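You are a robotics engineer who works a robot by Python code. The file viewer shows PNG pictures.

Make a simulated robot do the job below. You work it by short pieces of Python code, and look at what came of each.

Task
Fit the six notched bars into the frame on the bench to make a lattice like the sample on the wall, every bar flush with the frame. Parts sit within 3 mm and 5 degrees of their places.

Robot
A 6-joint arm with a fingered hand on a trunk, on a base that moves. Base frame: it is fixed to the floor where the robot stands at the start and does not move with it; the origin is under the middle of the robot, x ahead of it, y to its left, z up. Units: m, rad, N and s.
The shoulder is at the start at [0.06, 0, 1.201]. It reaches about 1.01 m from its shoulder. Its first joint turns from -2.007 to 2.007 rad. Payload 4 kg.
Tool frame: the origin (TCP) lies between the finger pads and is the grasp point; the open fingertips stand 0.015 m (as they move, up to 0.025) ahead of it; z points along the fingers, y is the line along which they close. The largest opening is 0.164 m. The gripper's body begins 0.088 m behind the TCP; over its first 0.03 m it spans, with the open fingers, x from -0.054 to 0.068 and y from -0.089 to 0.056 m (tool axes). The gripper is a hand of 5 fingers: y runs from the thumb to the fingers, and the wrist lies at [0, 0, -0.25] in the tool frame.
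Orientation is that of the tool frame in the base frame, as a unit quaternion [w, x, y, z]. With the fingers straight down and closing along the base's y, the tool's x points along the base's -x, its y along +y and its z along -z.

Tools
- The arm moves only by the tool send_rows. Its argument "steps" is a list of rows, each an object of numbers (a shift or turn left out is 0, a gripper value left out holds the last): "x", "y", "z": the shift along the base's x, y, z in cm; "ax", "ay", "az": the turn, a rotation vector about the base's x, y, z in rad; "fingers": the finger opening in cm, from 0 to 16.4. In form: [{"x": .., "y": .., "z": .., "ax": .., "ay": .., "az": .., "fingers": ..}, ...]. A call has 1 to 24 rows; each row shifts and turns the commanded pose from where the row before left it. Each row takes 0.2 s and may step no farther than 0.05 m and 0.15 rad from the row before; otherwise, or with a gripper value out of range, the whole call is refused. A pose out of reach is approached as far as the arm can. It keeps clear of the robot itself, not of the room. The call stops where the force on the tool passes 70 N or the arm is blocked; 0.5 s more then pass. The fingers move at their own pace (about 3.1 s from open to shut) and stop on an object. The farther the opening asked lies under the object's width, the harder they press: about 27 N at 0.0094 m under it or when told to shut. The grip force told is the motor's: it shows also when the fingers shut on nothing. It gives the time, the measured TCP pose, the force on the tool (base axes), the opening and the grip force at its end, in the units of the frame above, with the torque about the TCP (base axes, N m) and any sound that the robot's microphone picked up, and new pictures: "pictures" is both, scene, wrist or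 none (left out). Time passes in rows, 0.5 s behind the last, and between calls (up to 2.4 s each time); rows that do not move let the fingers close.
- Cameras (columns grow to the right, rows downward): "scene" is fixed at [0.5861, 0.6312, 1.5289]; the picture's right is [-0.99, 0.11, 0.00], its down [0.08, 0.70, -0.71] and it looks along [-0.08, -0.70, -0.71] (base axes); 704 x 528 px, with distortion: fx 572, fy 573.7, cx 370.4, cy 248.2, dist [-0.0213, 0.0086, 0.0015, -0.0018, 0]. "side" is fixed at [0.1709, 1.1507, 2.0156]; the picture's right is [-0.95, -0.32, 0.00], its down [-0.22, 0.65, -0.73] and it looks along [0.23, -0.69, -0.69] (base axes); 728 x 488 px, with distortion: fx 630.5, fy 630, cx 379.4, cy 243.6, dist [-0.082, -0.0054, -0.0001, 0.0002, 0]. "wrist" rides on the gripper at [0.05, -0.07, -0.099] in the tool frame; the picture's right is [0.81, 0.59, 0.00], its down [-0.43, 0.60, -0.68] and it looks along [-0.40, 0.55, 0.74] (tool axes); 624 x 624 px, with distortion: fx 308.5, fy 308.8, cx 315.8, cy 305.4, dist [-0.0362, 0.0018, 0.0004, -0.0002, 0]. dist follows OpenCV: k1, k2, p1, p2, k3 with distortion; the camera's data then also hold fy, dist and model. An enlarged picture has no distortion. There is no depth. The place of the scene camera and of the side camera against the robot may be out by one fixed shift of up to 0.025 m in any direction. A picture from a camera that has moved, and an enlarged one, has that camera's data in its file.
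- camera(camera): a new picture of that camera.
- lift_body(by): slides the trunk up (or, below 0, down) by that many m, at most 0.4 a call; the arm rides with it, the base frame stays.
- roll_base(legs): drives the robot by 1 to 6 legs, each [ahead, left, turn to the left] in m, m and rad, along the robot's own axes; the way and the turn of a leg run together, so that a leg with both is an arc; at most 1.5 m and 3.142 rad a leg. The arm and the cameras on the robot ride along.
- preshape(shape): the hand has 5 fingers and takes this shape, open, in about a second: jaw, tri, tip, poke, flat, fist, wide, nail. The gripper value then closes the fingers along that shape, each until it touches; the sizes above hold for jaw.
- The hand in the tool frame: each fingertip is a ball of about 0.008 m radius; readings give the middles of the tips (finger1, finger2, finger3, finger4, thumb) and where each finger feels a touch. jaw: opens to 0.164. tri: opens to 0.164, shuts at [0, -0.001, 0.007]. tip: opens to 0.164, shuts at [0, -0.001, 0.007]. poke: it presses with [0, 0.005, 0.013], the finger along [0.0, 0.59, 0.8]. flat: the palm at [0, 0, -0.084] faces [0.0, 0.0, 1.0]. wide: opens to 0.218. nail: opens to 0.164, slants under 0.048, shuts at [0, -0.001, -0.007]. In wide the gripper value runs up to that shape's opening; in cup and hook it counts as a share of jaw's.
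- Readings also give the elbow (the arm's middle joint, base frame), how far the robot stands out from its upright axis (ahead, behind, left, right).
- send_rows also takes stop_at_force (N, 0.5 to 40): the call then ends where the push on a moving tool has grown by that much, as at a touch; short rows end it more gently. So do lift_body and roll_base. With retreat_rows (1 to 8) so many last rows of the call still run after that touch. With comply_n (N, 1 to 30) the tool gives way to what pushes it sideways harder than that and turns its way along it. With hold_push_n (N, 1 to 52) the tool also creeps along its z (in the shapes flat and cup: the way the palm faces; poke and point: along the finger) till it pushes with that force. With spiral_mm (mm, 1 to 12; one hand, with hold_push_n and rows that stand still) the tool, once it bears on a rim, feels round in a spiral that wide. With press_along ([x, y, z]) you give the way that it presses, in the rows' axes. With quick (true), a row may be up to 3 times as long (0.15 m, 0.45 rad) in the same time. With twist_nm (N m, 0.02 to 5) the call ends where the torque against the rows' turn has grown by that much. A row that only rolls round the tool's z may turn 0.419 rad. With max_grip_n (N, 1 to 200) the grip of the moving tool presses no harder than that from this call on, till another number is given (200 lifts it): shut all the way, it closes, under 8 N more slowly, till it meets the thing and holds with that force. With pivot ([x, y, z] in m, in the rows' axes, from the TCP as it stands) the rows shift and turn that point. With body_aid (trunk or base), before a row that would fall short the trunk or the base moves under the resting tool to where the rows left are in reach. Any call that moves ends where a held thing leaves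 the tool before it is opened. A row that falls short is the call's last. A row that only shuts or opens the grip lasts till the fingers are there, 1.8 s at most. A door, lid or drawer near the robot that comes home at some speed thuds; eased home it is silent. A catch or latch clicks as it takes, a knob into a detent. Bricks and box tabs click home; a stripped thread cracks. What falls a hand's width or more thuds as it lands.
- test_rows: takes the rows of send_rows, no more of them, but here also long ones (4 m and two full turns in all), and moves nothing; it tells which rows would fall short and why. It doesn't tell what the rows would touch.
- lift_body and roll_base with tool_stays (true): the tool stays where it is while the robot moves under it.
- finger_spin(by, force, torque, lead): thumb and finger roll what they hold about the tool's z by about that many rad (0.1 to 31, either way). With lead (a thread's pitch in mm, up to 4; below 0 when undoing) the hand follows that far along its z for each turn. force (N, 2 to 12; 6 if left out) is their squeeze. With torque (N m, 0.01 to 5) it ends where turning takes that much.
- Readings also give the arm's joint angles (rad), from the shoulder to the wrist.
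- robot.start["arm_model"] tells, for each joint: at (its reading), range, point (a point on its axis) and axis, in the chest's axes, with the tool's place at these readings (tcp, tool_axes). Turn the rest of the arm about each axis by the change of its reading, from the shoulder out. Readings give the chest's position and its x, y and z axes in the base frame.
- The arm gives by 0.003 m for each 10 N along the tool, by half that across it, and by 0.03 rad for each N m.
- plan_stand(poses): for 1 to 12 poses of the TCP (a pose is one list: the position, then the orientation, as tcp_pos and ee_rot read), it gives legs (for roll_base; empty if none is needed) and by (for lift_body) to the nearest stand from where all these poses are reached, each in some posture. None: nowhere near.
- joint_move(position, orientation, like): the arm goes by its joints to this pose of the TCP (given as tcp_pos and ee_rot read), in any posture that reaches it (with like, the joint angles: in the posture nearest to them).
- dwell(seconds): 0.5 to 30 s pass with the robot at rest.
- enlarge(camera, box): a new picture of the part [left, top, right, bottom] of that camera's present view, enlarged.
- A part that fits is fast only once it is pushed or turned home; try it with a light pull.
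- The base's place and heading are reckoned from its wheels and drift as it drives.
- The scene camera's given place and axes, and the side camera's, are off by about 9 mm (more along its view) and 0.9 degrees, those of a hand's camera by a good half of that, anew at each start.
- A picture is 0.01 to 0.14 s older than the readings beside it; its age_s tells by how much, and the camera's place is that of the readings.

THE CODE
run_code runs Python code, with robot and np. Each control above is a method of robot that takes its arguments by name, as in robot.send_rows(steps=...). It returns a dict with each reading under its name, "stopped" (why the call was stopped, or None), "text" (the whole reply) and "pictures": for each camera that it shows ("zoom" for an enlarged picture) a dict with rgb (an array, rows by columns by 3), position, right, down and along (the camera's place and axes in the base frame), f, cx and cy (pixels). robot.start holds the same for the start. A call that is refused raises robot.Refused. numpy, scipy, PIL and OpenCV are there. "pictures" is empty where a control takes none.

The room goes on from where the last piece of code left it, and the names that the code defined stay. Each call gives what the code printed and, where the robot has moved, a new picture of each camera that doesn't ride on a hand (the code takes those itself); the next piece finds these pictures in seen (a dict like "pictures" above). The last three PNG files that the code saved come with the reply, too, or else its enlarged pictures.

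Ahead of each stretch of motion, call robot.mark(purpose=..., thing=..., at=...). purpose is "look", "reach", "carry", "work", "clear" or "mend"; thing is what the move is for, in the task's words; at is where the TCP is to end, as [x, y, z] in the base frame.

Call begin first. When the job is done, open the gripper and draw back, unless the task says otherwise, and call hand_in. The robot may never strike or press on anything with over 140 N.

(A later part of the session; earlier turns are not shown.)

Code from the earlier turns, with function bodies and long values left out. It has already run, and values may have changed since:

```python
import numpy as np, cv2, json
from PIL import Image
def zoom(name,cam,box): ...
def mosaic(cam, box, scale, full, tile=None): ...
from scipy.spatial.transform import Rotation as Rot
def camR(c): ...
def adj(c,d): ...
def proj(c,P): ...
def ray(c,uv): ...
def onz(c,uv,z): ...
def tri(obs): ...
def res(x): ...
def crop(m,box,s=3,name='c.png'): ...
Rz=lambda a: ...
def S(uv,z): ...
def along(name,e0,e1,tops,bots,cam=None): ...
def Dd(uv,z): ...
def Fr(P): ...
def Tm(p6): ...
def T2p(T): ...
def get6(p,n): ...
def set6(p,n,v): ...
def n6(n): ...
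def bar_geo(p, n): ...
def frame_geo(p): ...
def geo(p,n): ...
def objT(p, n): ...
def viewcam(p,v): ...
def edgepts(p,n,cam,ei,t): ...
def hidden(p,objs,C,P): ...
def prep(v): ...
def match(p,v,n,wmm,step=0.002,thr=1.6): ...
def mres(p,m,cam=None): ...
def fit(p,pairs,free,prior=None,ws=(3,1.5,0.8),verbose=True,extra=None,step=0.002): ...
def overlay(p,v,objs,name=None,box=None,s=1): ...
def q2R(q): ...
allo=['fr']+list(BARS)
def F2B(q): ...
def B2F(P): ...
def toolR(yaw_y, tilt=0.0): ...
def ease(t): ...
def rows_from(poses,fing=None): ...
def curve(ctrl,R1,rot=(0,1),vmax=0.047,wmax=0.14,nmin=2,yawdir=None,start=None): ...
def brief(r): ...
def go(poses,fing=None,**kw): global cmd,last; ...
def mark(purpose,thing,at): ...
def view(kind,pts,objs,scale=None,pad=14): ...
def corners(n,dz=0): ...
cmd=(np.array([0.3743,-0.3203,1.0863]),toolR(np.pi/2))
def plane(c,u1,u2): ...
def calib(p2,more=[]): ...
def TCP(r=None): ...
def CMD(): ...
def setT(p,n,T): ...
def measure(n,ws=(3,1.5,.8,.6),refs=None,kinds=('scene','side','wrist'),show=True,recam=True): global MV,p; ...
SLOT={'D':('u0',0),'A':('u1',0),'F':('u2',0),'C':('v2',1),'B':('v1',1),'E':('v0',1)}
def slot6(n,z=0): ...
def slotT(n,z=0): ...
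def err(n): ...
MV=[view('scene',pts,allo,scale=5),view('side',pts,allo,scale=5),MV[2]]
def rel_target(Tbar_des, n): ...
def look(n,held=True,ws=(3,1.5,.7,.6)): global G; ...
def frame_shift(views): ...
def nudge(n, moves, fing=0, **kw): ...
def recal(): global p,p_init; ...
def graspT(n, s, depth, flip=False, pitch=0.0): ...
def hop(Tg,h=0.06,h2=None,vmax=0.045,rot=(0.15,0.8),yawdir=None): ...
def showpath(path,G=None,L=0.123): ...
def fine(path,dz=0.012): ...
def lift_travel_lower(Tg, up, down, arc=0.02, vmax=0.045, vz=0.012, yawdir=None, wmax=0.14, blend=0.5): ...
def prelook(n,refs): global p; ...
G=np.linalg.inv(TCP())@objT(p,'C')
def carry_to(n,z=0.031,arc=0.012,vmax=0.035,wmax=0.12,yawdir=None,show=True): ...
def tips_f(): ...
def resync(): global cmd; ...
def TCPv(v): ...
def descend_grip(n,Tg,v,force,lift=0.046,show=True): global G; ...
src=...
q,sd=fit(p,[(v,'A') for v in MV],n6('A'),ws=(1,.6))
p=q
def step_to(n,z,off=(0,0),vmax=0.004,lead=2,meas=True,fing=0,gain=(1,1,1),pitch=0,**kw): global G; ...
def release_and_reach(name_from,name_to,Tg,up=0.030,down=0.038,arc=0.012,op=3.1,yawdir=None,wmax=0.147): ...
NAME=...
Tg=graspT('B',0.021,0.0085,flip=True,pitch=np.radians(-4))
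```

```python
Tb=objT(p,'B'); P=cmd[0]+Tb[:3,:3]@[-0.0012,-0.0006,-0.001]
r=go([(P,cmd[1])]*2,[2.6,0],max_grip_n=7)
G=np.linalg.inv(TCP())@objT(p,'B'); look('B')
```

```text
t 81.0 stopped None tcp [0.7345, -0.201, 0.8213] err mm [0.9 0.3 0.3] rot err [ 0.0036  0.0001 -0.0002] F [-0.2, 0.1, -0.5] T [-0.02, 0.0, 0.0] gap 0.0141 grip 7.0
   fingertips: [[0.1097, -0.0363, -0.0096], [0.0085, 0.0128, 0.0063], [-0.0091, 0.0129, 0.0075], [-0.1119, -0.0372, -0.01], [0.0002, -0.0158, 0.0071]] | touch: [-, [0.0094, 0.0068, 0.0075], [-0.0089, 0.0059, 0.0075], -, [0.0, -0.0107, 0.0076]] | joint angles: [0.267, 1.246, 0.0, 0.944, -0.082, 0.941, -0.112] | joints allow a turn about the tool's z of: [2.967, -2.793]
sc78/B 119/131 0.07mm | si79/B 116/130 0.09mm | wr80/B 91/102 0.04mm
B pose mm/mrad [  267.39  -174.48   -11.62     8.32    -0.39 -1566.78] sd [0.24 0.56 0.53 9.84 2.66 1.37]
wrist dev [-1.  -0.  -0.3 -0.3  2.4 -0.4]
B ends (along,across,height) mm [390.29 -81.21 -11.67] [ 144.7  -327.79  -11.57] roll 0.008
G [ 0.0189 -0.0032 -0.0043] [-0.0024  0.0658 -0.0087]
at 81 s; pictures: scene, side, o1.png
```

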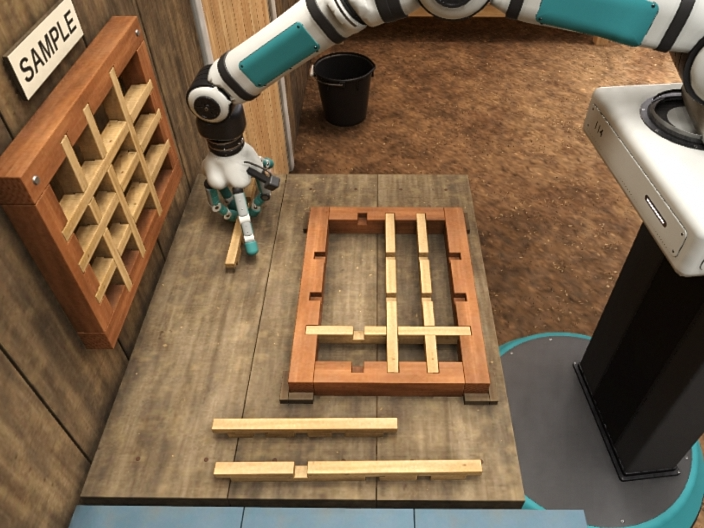

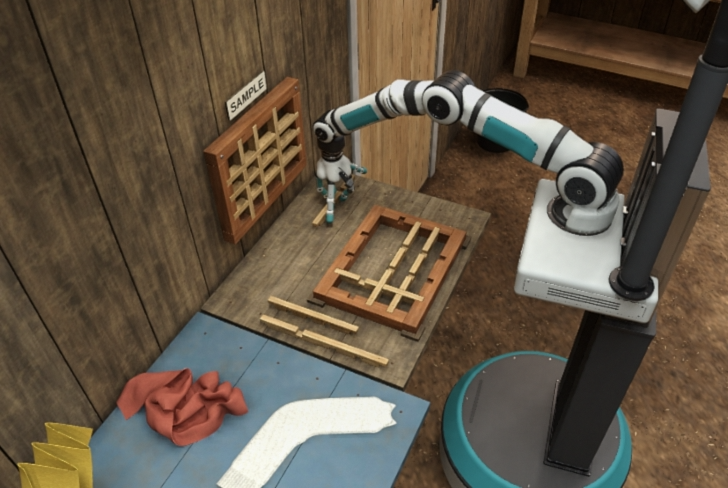

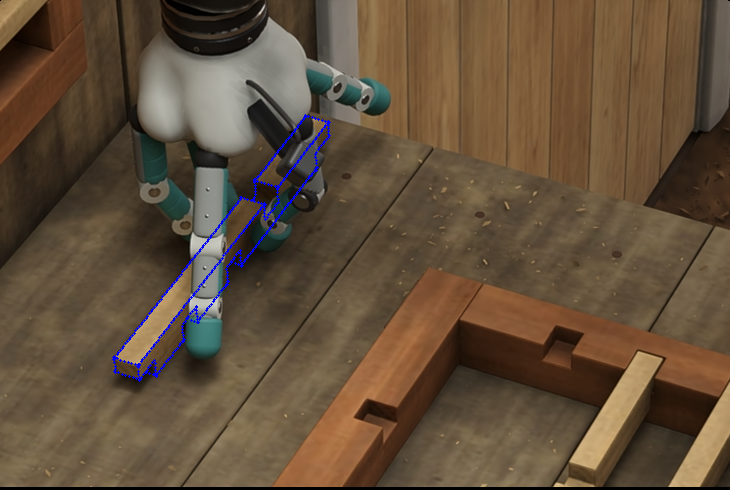

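```python
def lift_carry(n,z=0.033,up=0.046,arc=0.012,wmax=0.125,vmax=0.036,yawdir=None):
    Tt=slotT(n,z)@np.linalg.inv(G);Pc,Rc=cmd;P1=Tt[:3,3];A=Pc+[0,0,up]
    mid=curve([A*0.85+P1*0.15+[0,0,arc*1.3],P1*0.9+A*0.1+[0,0,arc*1.5],P1],Tt[:3,:3],vmax=vmax,wmax=wmax,rot=(0,0.95),yawdir=yawdir,start=(A,Rc))
    nu=6;ov=2;out=[]
    for i in range(1,nu-ov+len(mid)+1):
        j=i-(nu-ov)-1;P,R=(A,Rc) if j<0 else mid[j]
        out.append((P-[0,0,up*(1-ease(i/nu))],R))
    print(len(out));showpath(out,G,p['Ll'] if SLOT[n][1]==0 else p['Ls']);return out
path=lift_carry('B')
mark('carry',NAME['B'],(slotT('B')@np.linalg.inv(G))[:3,3])
r=go(path,0)
if not r['stopped']: look('B',ws=(6,3,1.5,.7,.6)); tips_f()
```

```text
21
[266.2 -51.7 -33.4] [ 267.3 -298.3  -32.4]
[266.2 -51.7 -25. ] [ 267.3 -298.3  -24. ]
[266.2 -51.7 -13.5] [ 267.3 -298.3  -12.5]
[266.2 -51.7  -2. ] [ 267.3 -298.3   -1. ]
[261.6 -50.    7.2] [ 267.2 -296.5    8.2]
[247.5 -45.   12.1] [ 267.  -290.8   13.1]
[224.  -37.7  14.2] [ 266.5 -280.6   15.3]
[193.  -28.9  16.4] [ 264.3 -265.    17.5]
[158.3 -18.4  18.4] [ 257.6 -244.1   19.4]
[121.9  -7.4  19.9] [ 247.8 -219.5   21. ]
[86.7  1.7 20.9] [ 237.3 -193.5   21.9]
[52.7  9.3 21.5] [ 225.9 -166.3   22.4]
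[20.3 15.4 21.6] [ 213.4 -137.9   22.5]
[-10.5  20.3  21.4] [ 199.8 -108.6   22.1]
[-39.4  24.   20.7] [184.8 -78.5  21.3]
[-66.4  26.9  19.3] [168.6 -47.7  19.8]
[-88.9  27.   17.4] [153.4 -18.6  17.7]
[-105.    26.    15.1] [140.7   4.7  15.3]
[-115.5   26.4   12.6] [131.   20.3  12.6]
[-121.4   28.4   10.2] [125.2  28.3  10.2]
[-123.3   30.     9. ] [123.3  30.    9. ]
t 85.7 stopped None tcp [0.5118, 0.0544, 0.8667] err mm [1.5 1.5 0.8] rot err [ 0.0031  0.0049 -0.0028] F [-0.4, 0.5, -1.4] T [0.03, -0.01, 0.02] gap 0.0151 grip 6.8
   fingertips: [[0.0949, -0.0306, 0.0035], [0.0096, 0.0118, 0.0061], [-0.0075, 0.0123, 0.0054], [-0.0889, -0.0294, 0.0056], [0.0002, -0.0158, 0.0071]] | touch: [-, [0.009, 0.0061, 0.0054], [-0.0086, 0.0064, 0.0074], -, [-0.0003, -0.0095, 0.0058]] | joint angles: [-0.131, 0.606, 0.0, 2.101, -0.061, 0.379, -1.269] | joints allow a turn about the tool's z of: [4.189, -1.745]
sc81/B 171/197 0.05mm | si82/B 180/216 0.09mm | wr83/B 88/99 0.07mm | wr83/fr 151/196 0.06mm | wr83/D 37/54 0.14mm | wr83/A 96/135 0.16mm | wr83/F 35/38 0.09mm | wr83/C 63/76 0.07mm | wr83/E 98/103 0.12mm
B pose mm/mrad [ -0.48  33.47  34.45   9.93 -15.29   1.94] sd [0.1  0.11 0.12 7.1  1.86 1.62]
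wrist dev [0.2 1.3 0.1 0.5 2.6 1.2]
B ends (along,across,height) mm [-0.28  3.34 32.56] [-0.31  3.8  36.33] roll 0.01
G [ 0.0207 -0.0015 -0.0049] [ 0.0019  0.0453 -0.0163]
[-74.    4.3  21.7] [11.3 46.7 24. ] [28.3 47.2 25.8] [109.6   5.4  30.8] [20.7 19.1 23.8]
at 86 s; pictures: scene, side, o1.png
```

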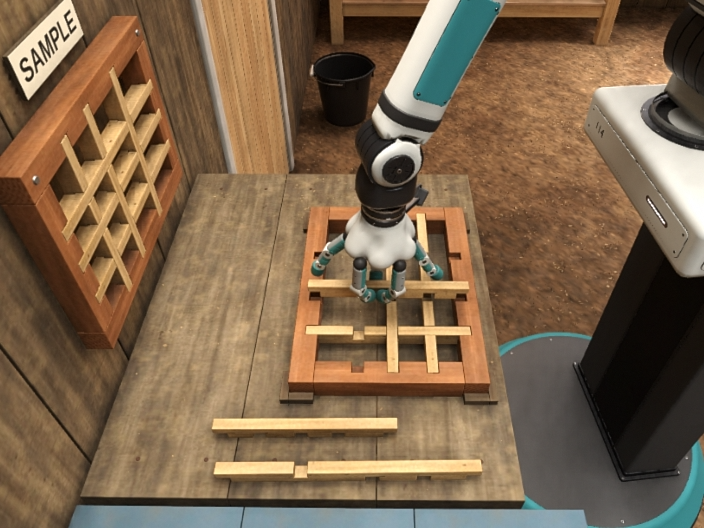

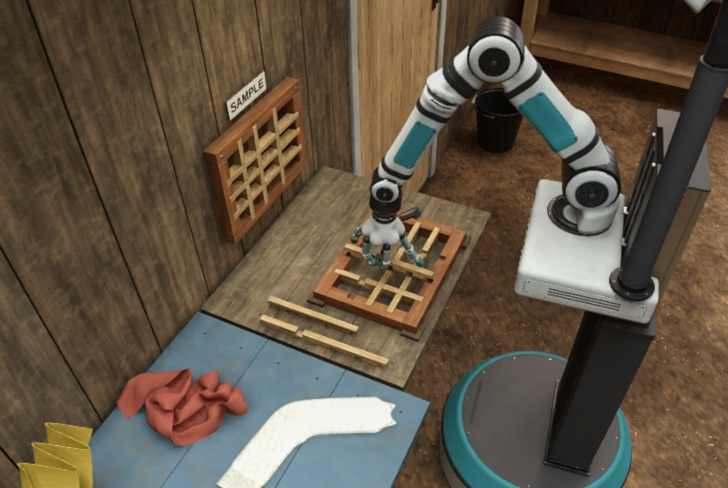

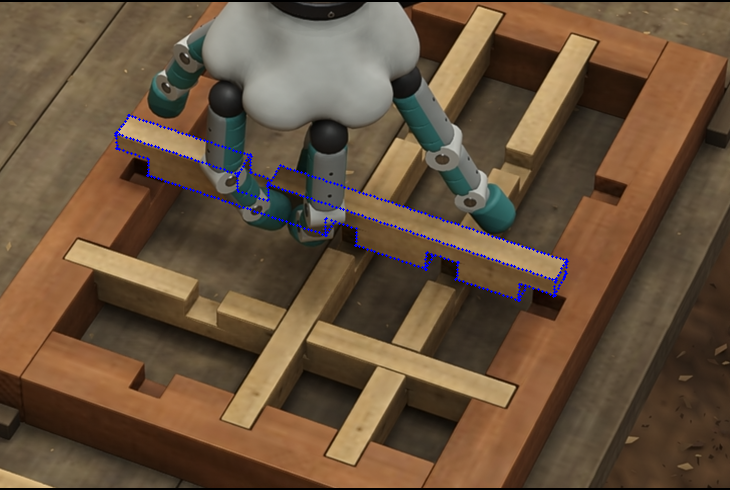

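```python
def placed(ns):
    global p
    q,sd=fit(p,[(v,n) for v in MV[:2] for n in ns],[n+'.'+a for n in ns for a in ('x','y','rz')],{n+'.'+a:(p[n+'.'+a],0.0005 if a!='rz' else .003) for n in ns for a in ('x','y','rz')},ws=(1,.6))
    p=q
    for n in ns: err(n)
placed(['D','A'])
r=step_to('B',0.0245,gain=(0.5,0.7,0.8),vmax=0.003,lead=3,max_grip_n=3.5); tips_f()
```

```text
sc81/D 84/92 0.11mm | sc81/A 56/72 0.15mm | si82/D 228/252 0.11mm | si82/A 190/204 0.11mm
D ends (along,across,height) mm [-0.1  -0.31  0.42] [-0.1  -0.14  0.45] roll 0.002
A ends (along,across,height) mm [-0.   -0.33  0.64] [-0.   -0.73  0.24] roll -0.0
step mm [  0.04  -3.53 -10.18] rot [-0.0037  0.0112 -0.0015]
t 88.0 stopped None tcp [0.5088, 0.0505, 0.8582] err mm [-1.5  1.1  2.5] rot err [ 0.0056  0.0058 -0.0034] F [-0.1, 0.0, -0.6] T [-0.01, -0.01, -0.04] gap 0.0142 grip 3.5
   fingertips: [[0.1054, -0.0334, -0.0039], [0.01, 0.0128, 0.0069], [-0.0087, 0.0125, 0.007], [-0.0989, -0.0325, 0.0002], [0.0002, -0.0158, 0.0071]] | touch: [-, [0.0101, 0.006, 0.0072], [-0.0088, 0.0058, 0.0068], -, [0.0005, -0.0098, 0.0075]] | joint angles: [-0.12, 0.632, 0.0, 2.094, -0.058, 0.368, -1.283] | joints allow a turn about the tool's z of: [4.189, -1.745]
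sc84/B 74/199 0.29mm | si85/B 84/224 0.35mm | wr86/B 91/126 0.08mm | wr86/fr 164/202 0.08mm | wr86/D 53/57 0.05mm | wr86/A 102/135 0.14mm | wr86/F 32/36 0.08mm | wr86/C 81/96 0.08mm | wr86/E 83/94 0.14mm
B pose mm/mrad [ -1.64  28.23  24.93   0.65 -24.26 -11.36] sd [0.14 0.14 0.17 9.05 2.32 1.74]
wrist dev [-0.1  0.4  1.1  0.   1.4  0.7]
B ends (along,across,height) mm [-1.3  -0.39 21.94] [-1.39 -3.19 27.92] roll 0.001
G [ 0.0195 -0.0025 -0.0036] [-0.0089  0.0246 -0.0091]
[-87.6  -2.4  21.3] [ 8.4 43.5 14.8] [27.  43.1 15.6] [116.7  -2.1  27.2] [18.1 14.8 15.3]
at 88 s; pictures: scene, side, o1.png
```

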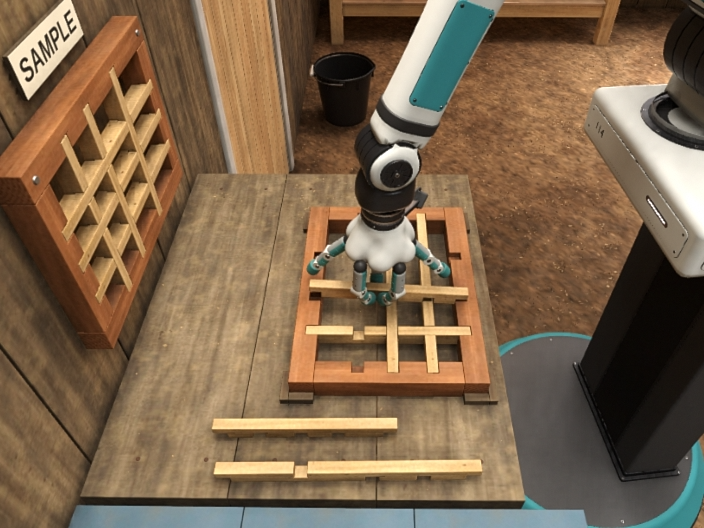

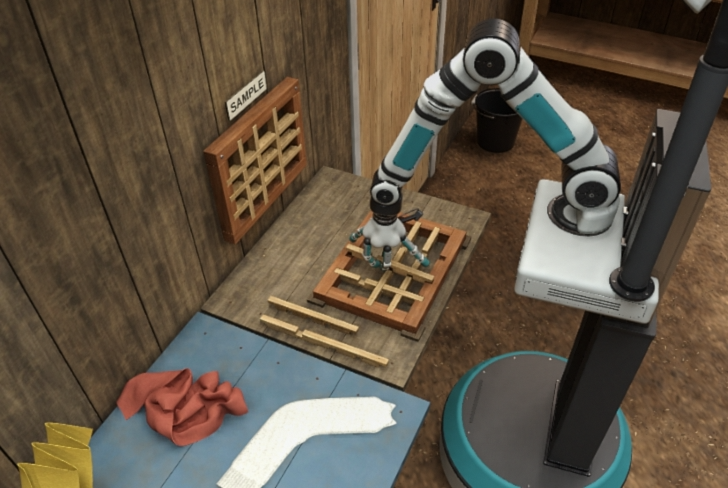

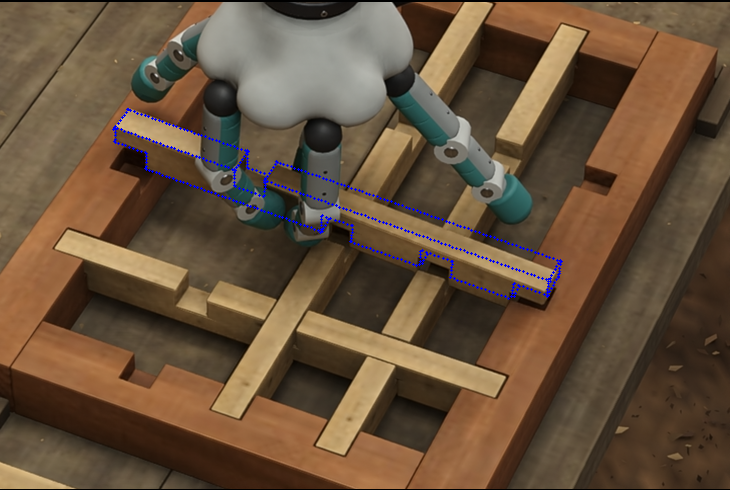

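```python
def multistart(n,views,starts):
    out=[]
    for s_ in starts:
        q=dict(p);set6(q,n,get6(p,n)+np.array(s_))
        q,sd=fit(q,[(v,n) for v in views],n6(n),ws=(3,1.5,.7),verbose=False)
        sc=0
        for v in views:
            m=match(q,v,n,0.6)
            if m is not None: sc+=(np.abs(mres(q,m)*m['sig']/m['ppm'])<0.25).sum()
        out.append((sc,q))
    out.sort(key=lambda a:-a[0])
    for sc,q in out[:4]: print(sc,np.round(get6(q,n)*1000,1))
    return out[0][1]
q=multistart('B',MV,[(0,dy,dz,rx,0,0) for rx,dy,dz in ((0,0,0),(-.15,.002,0),(-.3,.004,0),(0,.003,0),(0,0,-.003),(-.15,.003,-.002),(0,.002,-.002))])
a=overlay(q,MV[0],['B'],'o2.png',s=1.5); overlay(q,MV[1],['B'],'o1.png',box=(80,60,620,360),s=2); overlay(q,MV[2],['B'],'w.png',s=0.7);
```

```text
398 [ -1.4  29.6  22.8 -15.5 -47.7 -24.1]
396 [ -1.4  29.6  22.8 -15.4 -47.6 -24.2]
396 [ -1.4  29.6  22.8 -15.  -47.5 -24.2]
394 [ -1.4  29.6  22.8 -15.5 -47.5 -24.3]
at 88 s; pictures: o2.png, o1.png, w.png
```

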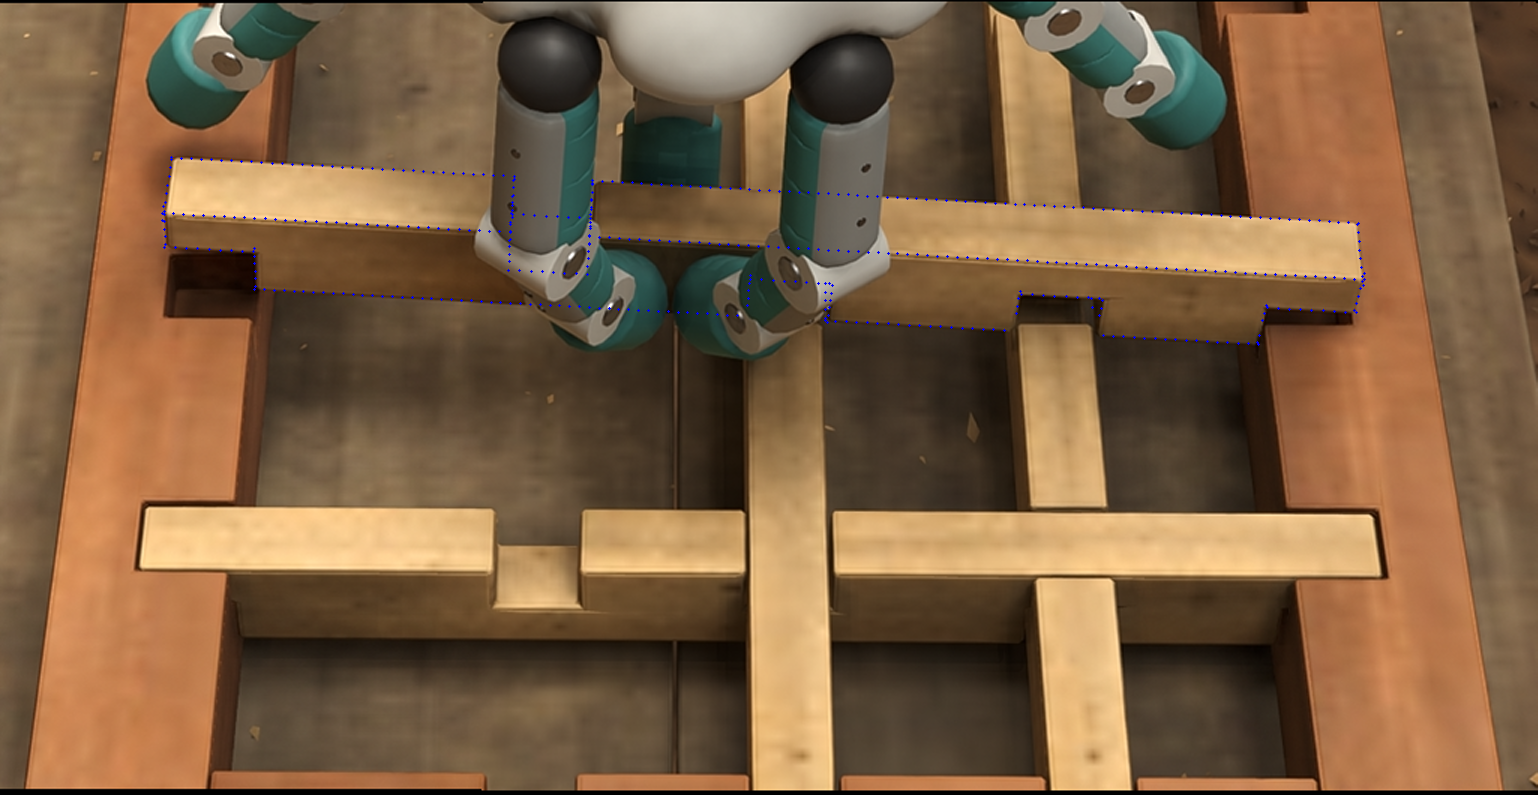

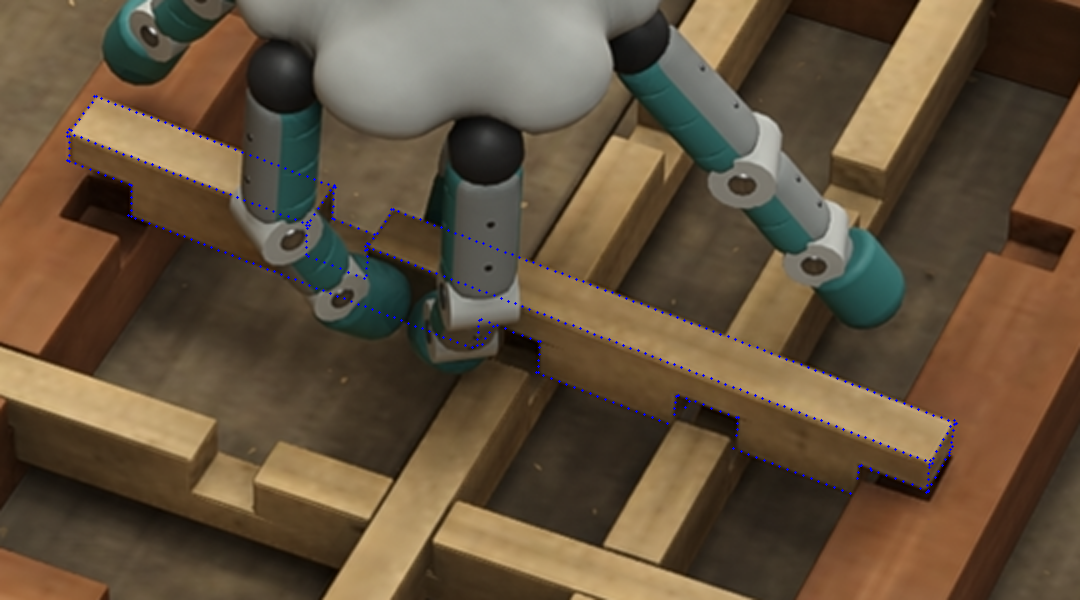

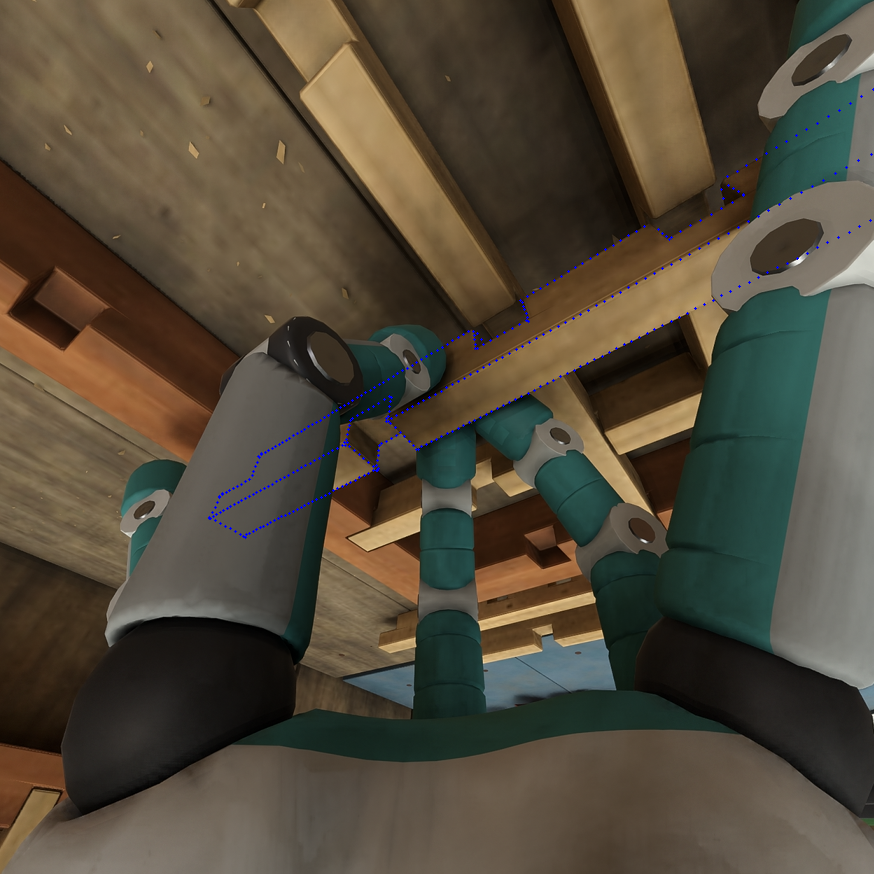

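```python
p=q; err('B'); G=np.linalg.inv(TCP())@objT(p,'B')
def look2(n,starts=None):
    global p,G
    import io,contextlib
    with contextlib.redirect_stdout(io.StringIO()):
        look(n,ws=(5,2.5,1.2,.6))
        starts=starts or [(0,0,0,0,0,0),(0,0,0,0,.025,0),(0,0,0,0,-.025,0),(0,0,0,0,0,.015),(0,0,0,0,0,-.015),(0,0,.003,0,0,0),(0,0,-.003,0,0,0)]
        p=multistart(n,MV,starts)
    refs=[(v,o) for v in MV if v['kind']=='wrist' for o in allo if o!=n];ids=n6(MV[2]['id'])
    p,sd=fit(p,[(v,n) for v in MV]+refs,n6(n)+ids,{a:(0,0.001 if i<3 else .005) for i,a in enumerate(ids)},ws=(1,.6))
    err(n);G=np.linalg.inv(TCP())@objT(p,n);print('G',G[:3,3],np.round([G[0,1],G[2,0],G[2,1]],4));tips_f()
    Image.fromarray(overlay(p,MV[1],[n])).save('o1.png')
r=nudge('B',[(0.6,0.4,0,.012),(1.0,0.6,0,.019)])
look2('B')
```

```text
B ends (along,across,height) mm [-0.65  2.34 16.93] [-1.   -3.51 28.68] roll -0.016
t 88.6 stopped None tcp [0.5113, 0.0502, 0.8558] err mm [-0.1  0.4  0.1] rot err [ 0.0029  0.0061 -0.0004] F [0.0, 0.9, -0.3] T [0.01, -0.05, -0.01] gap 0.0142 grip 3.2
   fingertips: [[0.1054, -0.0334, -0.0039], [0.01, 0.0128, 0.0069], [-0.0087, 0.0125, 0.007], [-0.0989, -0.0325, 0.0002], [0.0002, -0.0158, 0.0071]] | touch: [-, [0.0096, 0.0058, 0.0073], [-0.0096, 0.0063, 0.0062], -, [0.0002, -0.0102, 0.0066]] | joint angles: [-0.119, 0.635, 0.0, 2.089, -0.058, 0.37, -1.302] | joints allow a turn about the tool's z of: [4.189, -1.745]
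sc87/B 178/206 0.07mm | si88/B 184/215 0.11mm | wr89/B 101/120 0.08mm | wr89/fr 155/199 0.06mm | wr89/D 52/58 0.06mm | wr89/A 92/131 0.14mm | wr89/F 31/36 0.08mm | wr89/C 79/98 0.06mm | wr89/E 90/98 0.15mm
B ends (along,across,height) mm [ 0.22 -0.2  16.35] [-0.07 -2.26 27.95] roll -0.018
G [ 0.0209 -0.0013 -0.0033] [-0.028   0.002   0.0079]
[-84.3  -4.7  19. ] [10.6 43.2 12.4] [29.3 43.3 13.2] [119.9   0.1  24.9] [20.9 14.8 13. ]
at 89 s; pictures: scene, side, o1.png
```

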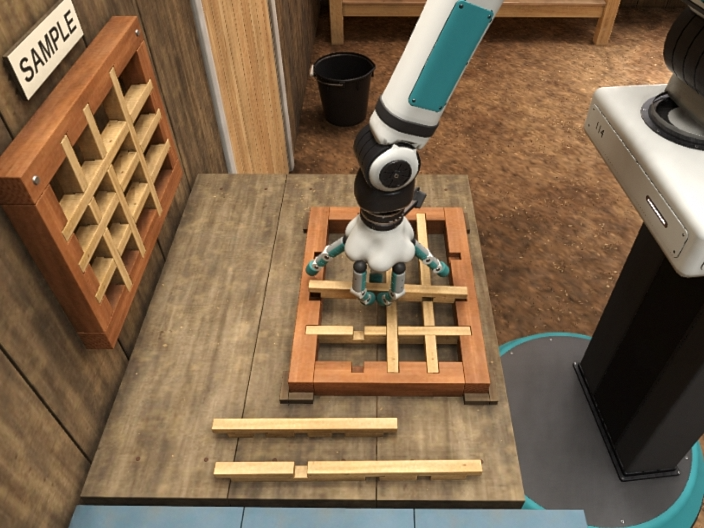

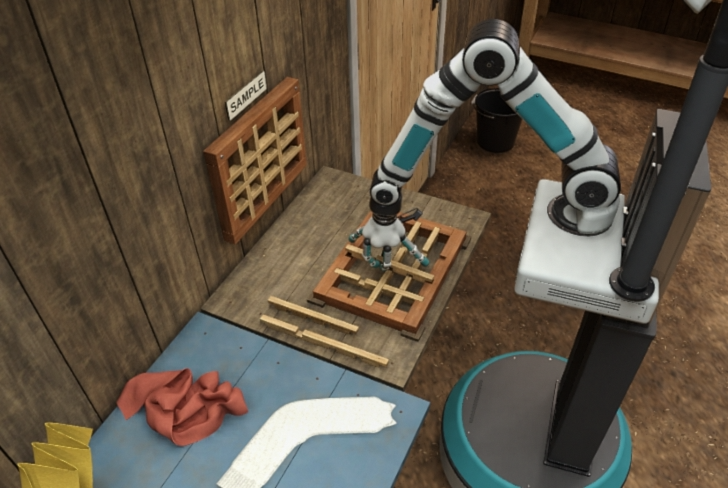

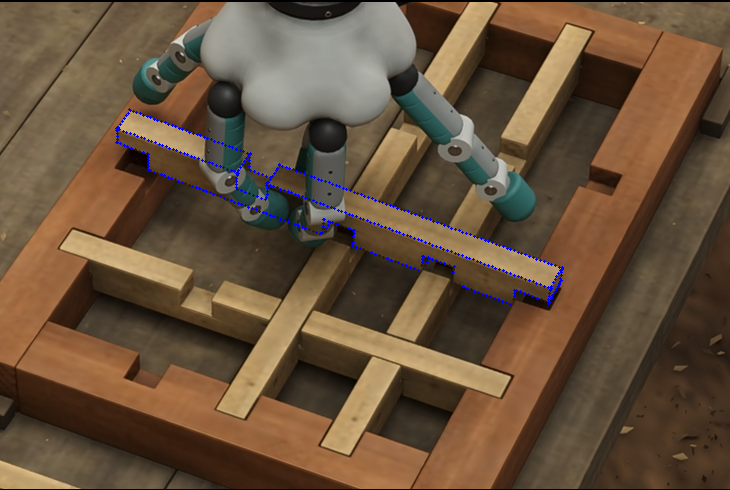

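```python
r=nudge('B',[(0,0.3,-1.5,.002),(0,0.6,-4,.004),(0,0.9,-6.3,.006),(0,1.2,-7.3,.008)],stop_at_force=4)
look2('B')
```

```text
t 89.8 stopped None tcp [0.5109, 0.0503, 0.8509] err mm [-0.6 -0.7  2.5] rot err [ 0.0048  0.0061 -0.0024] F [-0.2, -0.4, -0.5] T [0.0, -0.01, 0.0] gap 0.0152 grip 3.8
   fingertips: [[0.1054, -0.0334, -0.0039], [0.0099, 0.0133, 0.006], [-0.0092, 0.0123, 0.0057], [-0.1002, -0.0324, -0.001], [0.0002, -0.0158, 0.0071]] | touch: [-, [0.0097, 0.0061, 0.0062], [-0.0092, 0.0063, 0.0054], -, [-0.0004, -0.0099, 0.007]] | joint angles: [-0.122, 0.653, 0.0, 2.082, -0.061, 0.36, -1.304] | joints allow a turn about the tool's z of: [4.189, -1.745]
sc90/B 143/183 0.08mm | si91/B 146/163 0.16mm | wr92/B 88/100 0.07mm | wr92/fr 138/181 0.06mm | wr92/D 40/48 0.12mm | wr92/A 88/122 0.14mm | wr92/F 30/44 0.08mm | wr92/C 82/96 0.09mm | wr92/E 87/92 0.13mm
B ends (along,across,height) mm [ 0.49 -0.74  8.83] [ 0.08  0.39 23.1 ] roll -0.001
G [ 0.0204 -0.0004 -0.002 ] [-0.0211 -0.0091 -0.0077]
[-84.5  -5.3  14.1] [10.2 43.7  8.4] [29.2 43.2  9.6] [120.9   0.9  21.2] [20.6 14.9  8. ]
at 90 s; pictures: scene, side, o1.png
```

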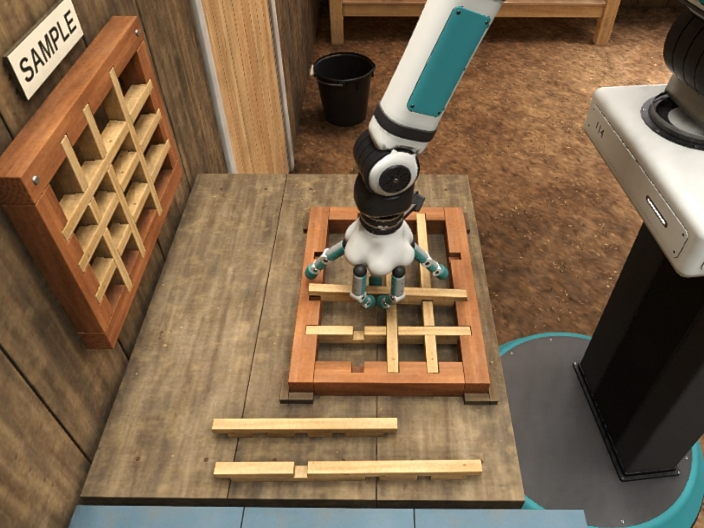

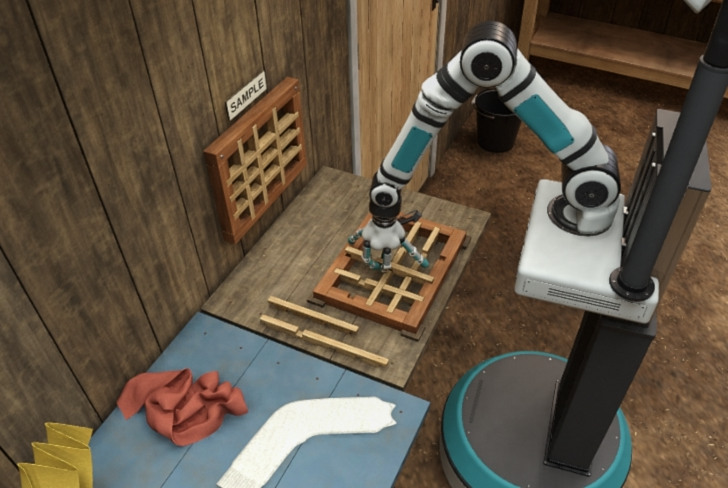

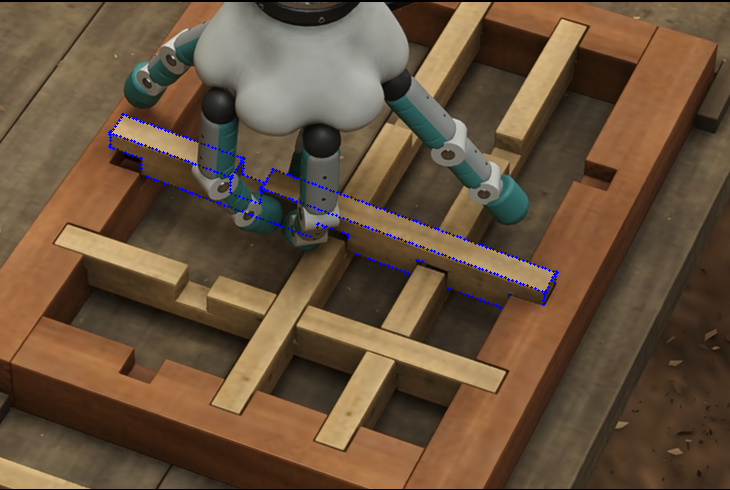

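```python
mark('work',NAME['B'],(slotT('B')@np.linalg.inv(G))[:3,3])
r=nudge('B',[(0,0,-1.5),(0,0,-3.5),(0,0,-5.5),(0,0,-7.5),(0,0,-9.5),(0,0,-11)],stop_at_force=3.5)
look2('B',[(0,0,0,0,a,0) for a in (0,.02,.04,.06,-.02)])
```

```text
t 91.5 stopped stopped in row 6: the force on the tool changed by as much as was asked; the commanded pose now lies on the row's line, as far along as the tool got tcp [0.5103, 0.0506, 0.844] err mm [0. 0. 0.] rot err [0. 0. 0.] F [0.1, -0.1, 0.4] T [0.03, 0.0, -0.02] gap 0.0137 grip 3.7
   fingertips: [[0.1061, -0.0352, -0.0049], [0.0092, 0.0129, 0.0057], [-0.0085, 0.0119, 0.0073], [-0.0993, -0.032, -0.0016], [0.0002, -0.0158, 0.0071]] | touch: [-, [0.0131, 0.011, 0.0069], [-0.0086, 0.0062, 0.0079], -, [0.0003, -0.0089, 0.0071]] | joint angles: [-0.122, 0.67, 0.0, 2.077, -0.061, 0.347, -1.304] | joints allow a turn about the tool's z of: [4.189, -1.745] | stopped in row 6: the force on the tool changed by as much as was asked; the commanded pose now lies on the row's line, as far along as the tool got
sc93/B 150/171 0.05mm | si94/B 128/145 0.11mm | wr95/B 76/87 0.07mm | wr95/fr 139/165 0.05mm | wr95/D 41/45 0.10mm | wr95/A 63/111 0.30mm | wr95/F 32/52 0.09mm | wr95/C 86/99 0.09mm | wr95/E 80/84 0.14mm
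B ends (along,across,height) mm [ 0.5  -0.18  6.34] [ 0.43 -0.22 12.26] roll -0.006
G [ 0.0192 -0.0006 -0.0021] [-0.0256  0.0249 -0.0022]
[-85.8  -6.9   8.2] [10.2 43.6  1.8] [28.  43.   1.1] [119.3   1.5  14.8] [20.  15.1  1.1]
at 91 s; pictures: scene, side, o1.png
```

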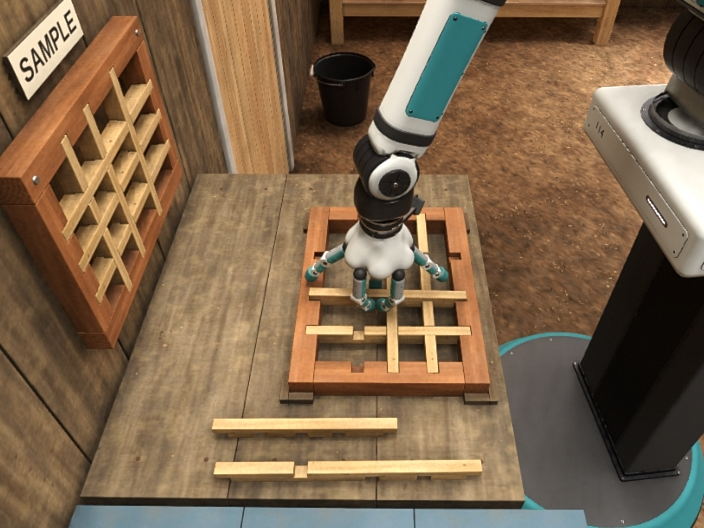

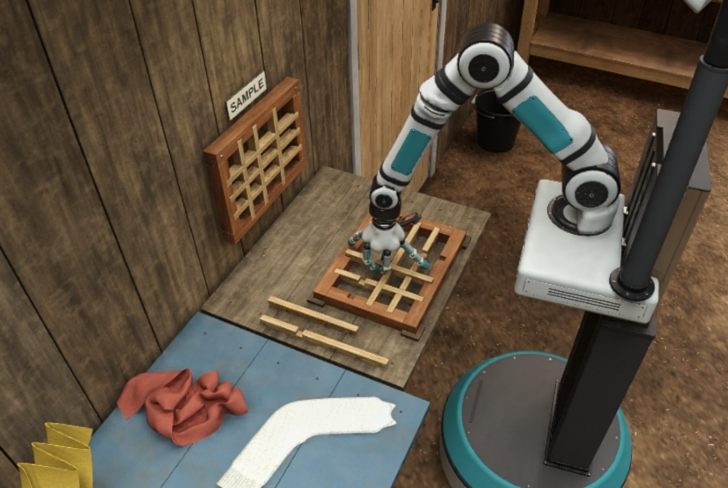

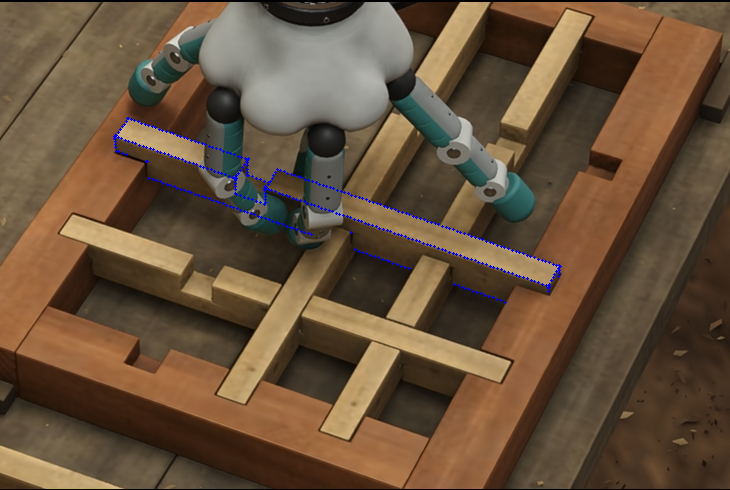

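```python
mark('clear',NAME['B'],cmd[0]+[0,0,0.028])
r=nudge('B',[(0,0,0),(0,0,0),(0.8,0,0.8),(1.2,0,3)],fing=2.4)
set6(p,'B',slot6('B',0.0004))
T=measure('B',ws=(4,2,1,.6),show=False); err('B'); placed(['A','D'])
Image.fromarray(overlay(p,MV[1],['B'])).save('o1.png')
```

```text
t 93.6 stopped None tcp [0.5128, 0.0516, 0.8462] err mm [ 1.3  1.1 -0.8] rot err [0. 0. 0.] F [2.4, -0.7, -0.1] T [-0.01, -0.06, -0.04] gap 0.0234 grip 0.1
   fingertips: [[0.1061, -0.0352, -0.0049], [0.012, 0.0178, 0.0074], [-0.0124, 0.0175, 0.0079], [-0.0999, -0.0333, -0.0017], [-0.0003, -0.021, 0.0081]] | touch: [-, [0.0184, 0.021, 0.0116], -, -, -] | joint angles: [-0.122, 0.665, 0.0, 2.075, -0.063, 0.356, -1.302] | joints allow a turn about the tool's z of: [4.189, -1.745]
sc96/B 128/146 0.06mm | si97/B 125/131 0.08mm | wr98/B 83/103 0.06mm | wr98/fr 155/173 0.07mm | wr98/D 37/60 0.10mm | wr98/A 38/118 0.46mm | wr98/F 35/50 0.07mm | wr98/C 91/102 0.12mm | wr98/E 87/90 0.14mm
B pose mm/mrad [ 0.05 29.86  0.33 -6.98  0.24 -1.36] sd [0.16 0.1  0.11 7.23 1.87 1.54]
wrist dev [-0.4 -0.2  0.1  1.   2.8 -0. ]
B ends (along,across,height) mm [ 0.05 -0.07  0.36] [ 0.05 -0.41  0.3 ] roll -0.007
sc96/A 50/75 0.11mm | sc96/D 102/112 0.06mm | si97/A 147/166 0.16mm | si97/D 218/232 0.13mm
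A ends (along,across,height) mm [0.11 0.45 0.64] [ 0.11 -0.03  0.24] roll -0.0
D ends (along,across,height) mm [ 0.01 -0.34  0.42] [ 0.01 -0.41  0.45] roll 0.002
at 94 s; pictures: scene, side, o1.png
```

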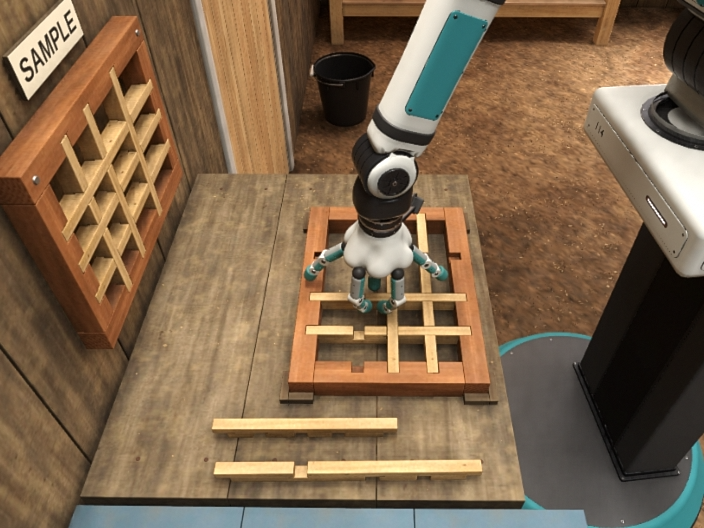

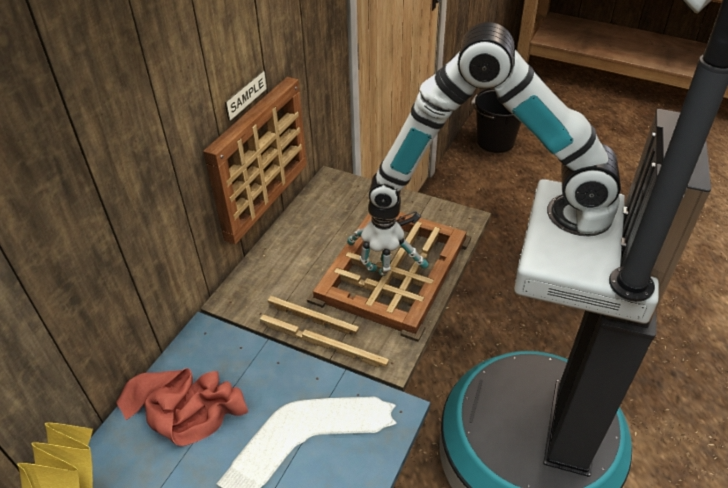

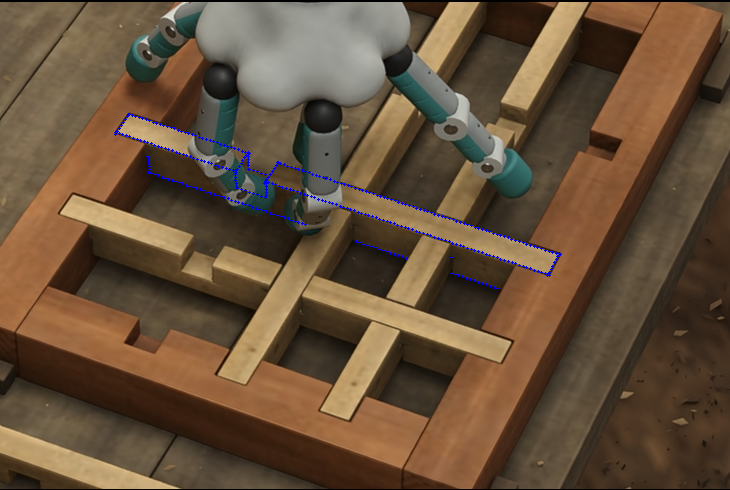

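```python
Tg=graspT('F',-0.016,0.0098,pitch=np.radians(3))
path=lift_travel_lower(Tg,0.020,0.038,arc=0.012); showpath(path)
mark('reach',NAME['F'],Tg[:3,3])
r=go(path,[2.4]*3+[3.2]*(len(path)-3))
v,Tv=prelook('F',['E'])
```

```text
[20.7 31.  16.1]
[20.7 31.  26.1]
[22.1 38.9 32.2]
[26.3 62.7 35.1]
[ 33.2 101.7  38.2]
[ 40.8 144.9  39.3]
[ 48.5 188.   37.9]
[ 56.1 230.9  34.2]
[ 62.9 269.7  28.7]
[ 67.1 293.3  24.4]
[ 68.5 301.2  20.2]
[ 68.5 301.2  13.3]
[ 68.5 301.2   3.8]
[ 68.5 301.2  -5.7]
[ 68.5 301.2 -12.7]
[ 68.5 301.2 -15.2]
t 97.1 stopped None tcp [0.5905, 0.3135, 0.8197] err mm [ 0.9 -0.  -0.9] rot err [-0.0064 -0.0022 -0.0048] F [0.7, -0.2, -0.7] T [-0.02, 0.0, -0.02] gap 0.0316 grip 0.1
   fingertips: [[0.1127, -0.0369, -0.0104], [0.014, 0.0185, 0.0067], [-0.0143, 0.0182, 0.0067], [-0.1135, -0.0367, -0.0112], [-0.0003, -0.0242, 0.0073]] | joint angles: [-0.522, 1.04, 0.0, 1.365, 0.035, 0.777, -0.976] | joints allow a turn about the tool's z of: [3.84, -1.92]
wr99/F 104/112 0.06mm | wr99/E 88/104 0.10mm
wrist dev [-1.2  1.3 -0.1 -2.2 -0.6 -0.5]
[96.2 33.1 11.5] [ -1.8 -21.6 -10.8] [-30.1 -21.1 -12.2] [-129.7   34.2    1.3] [-15.8  21.2 -11.8]
at 97 s; pictures: scene, side, w.png
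```

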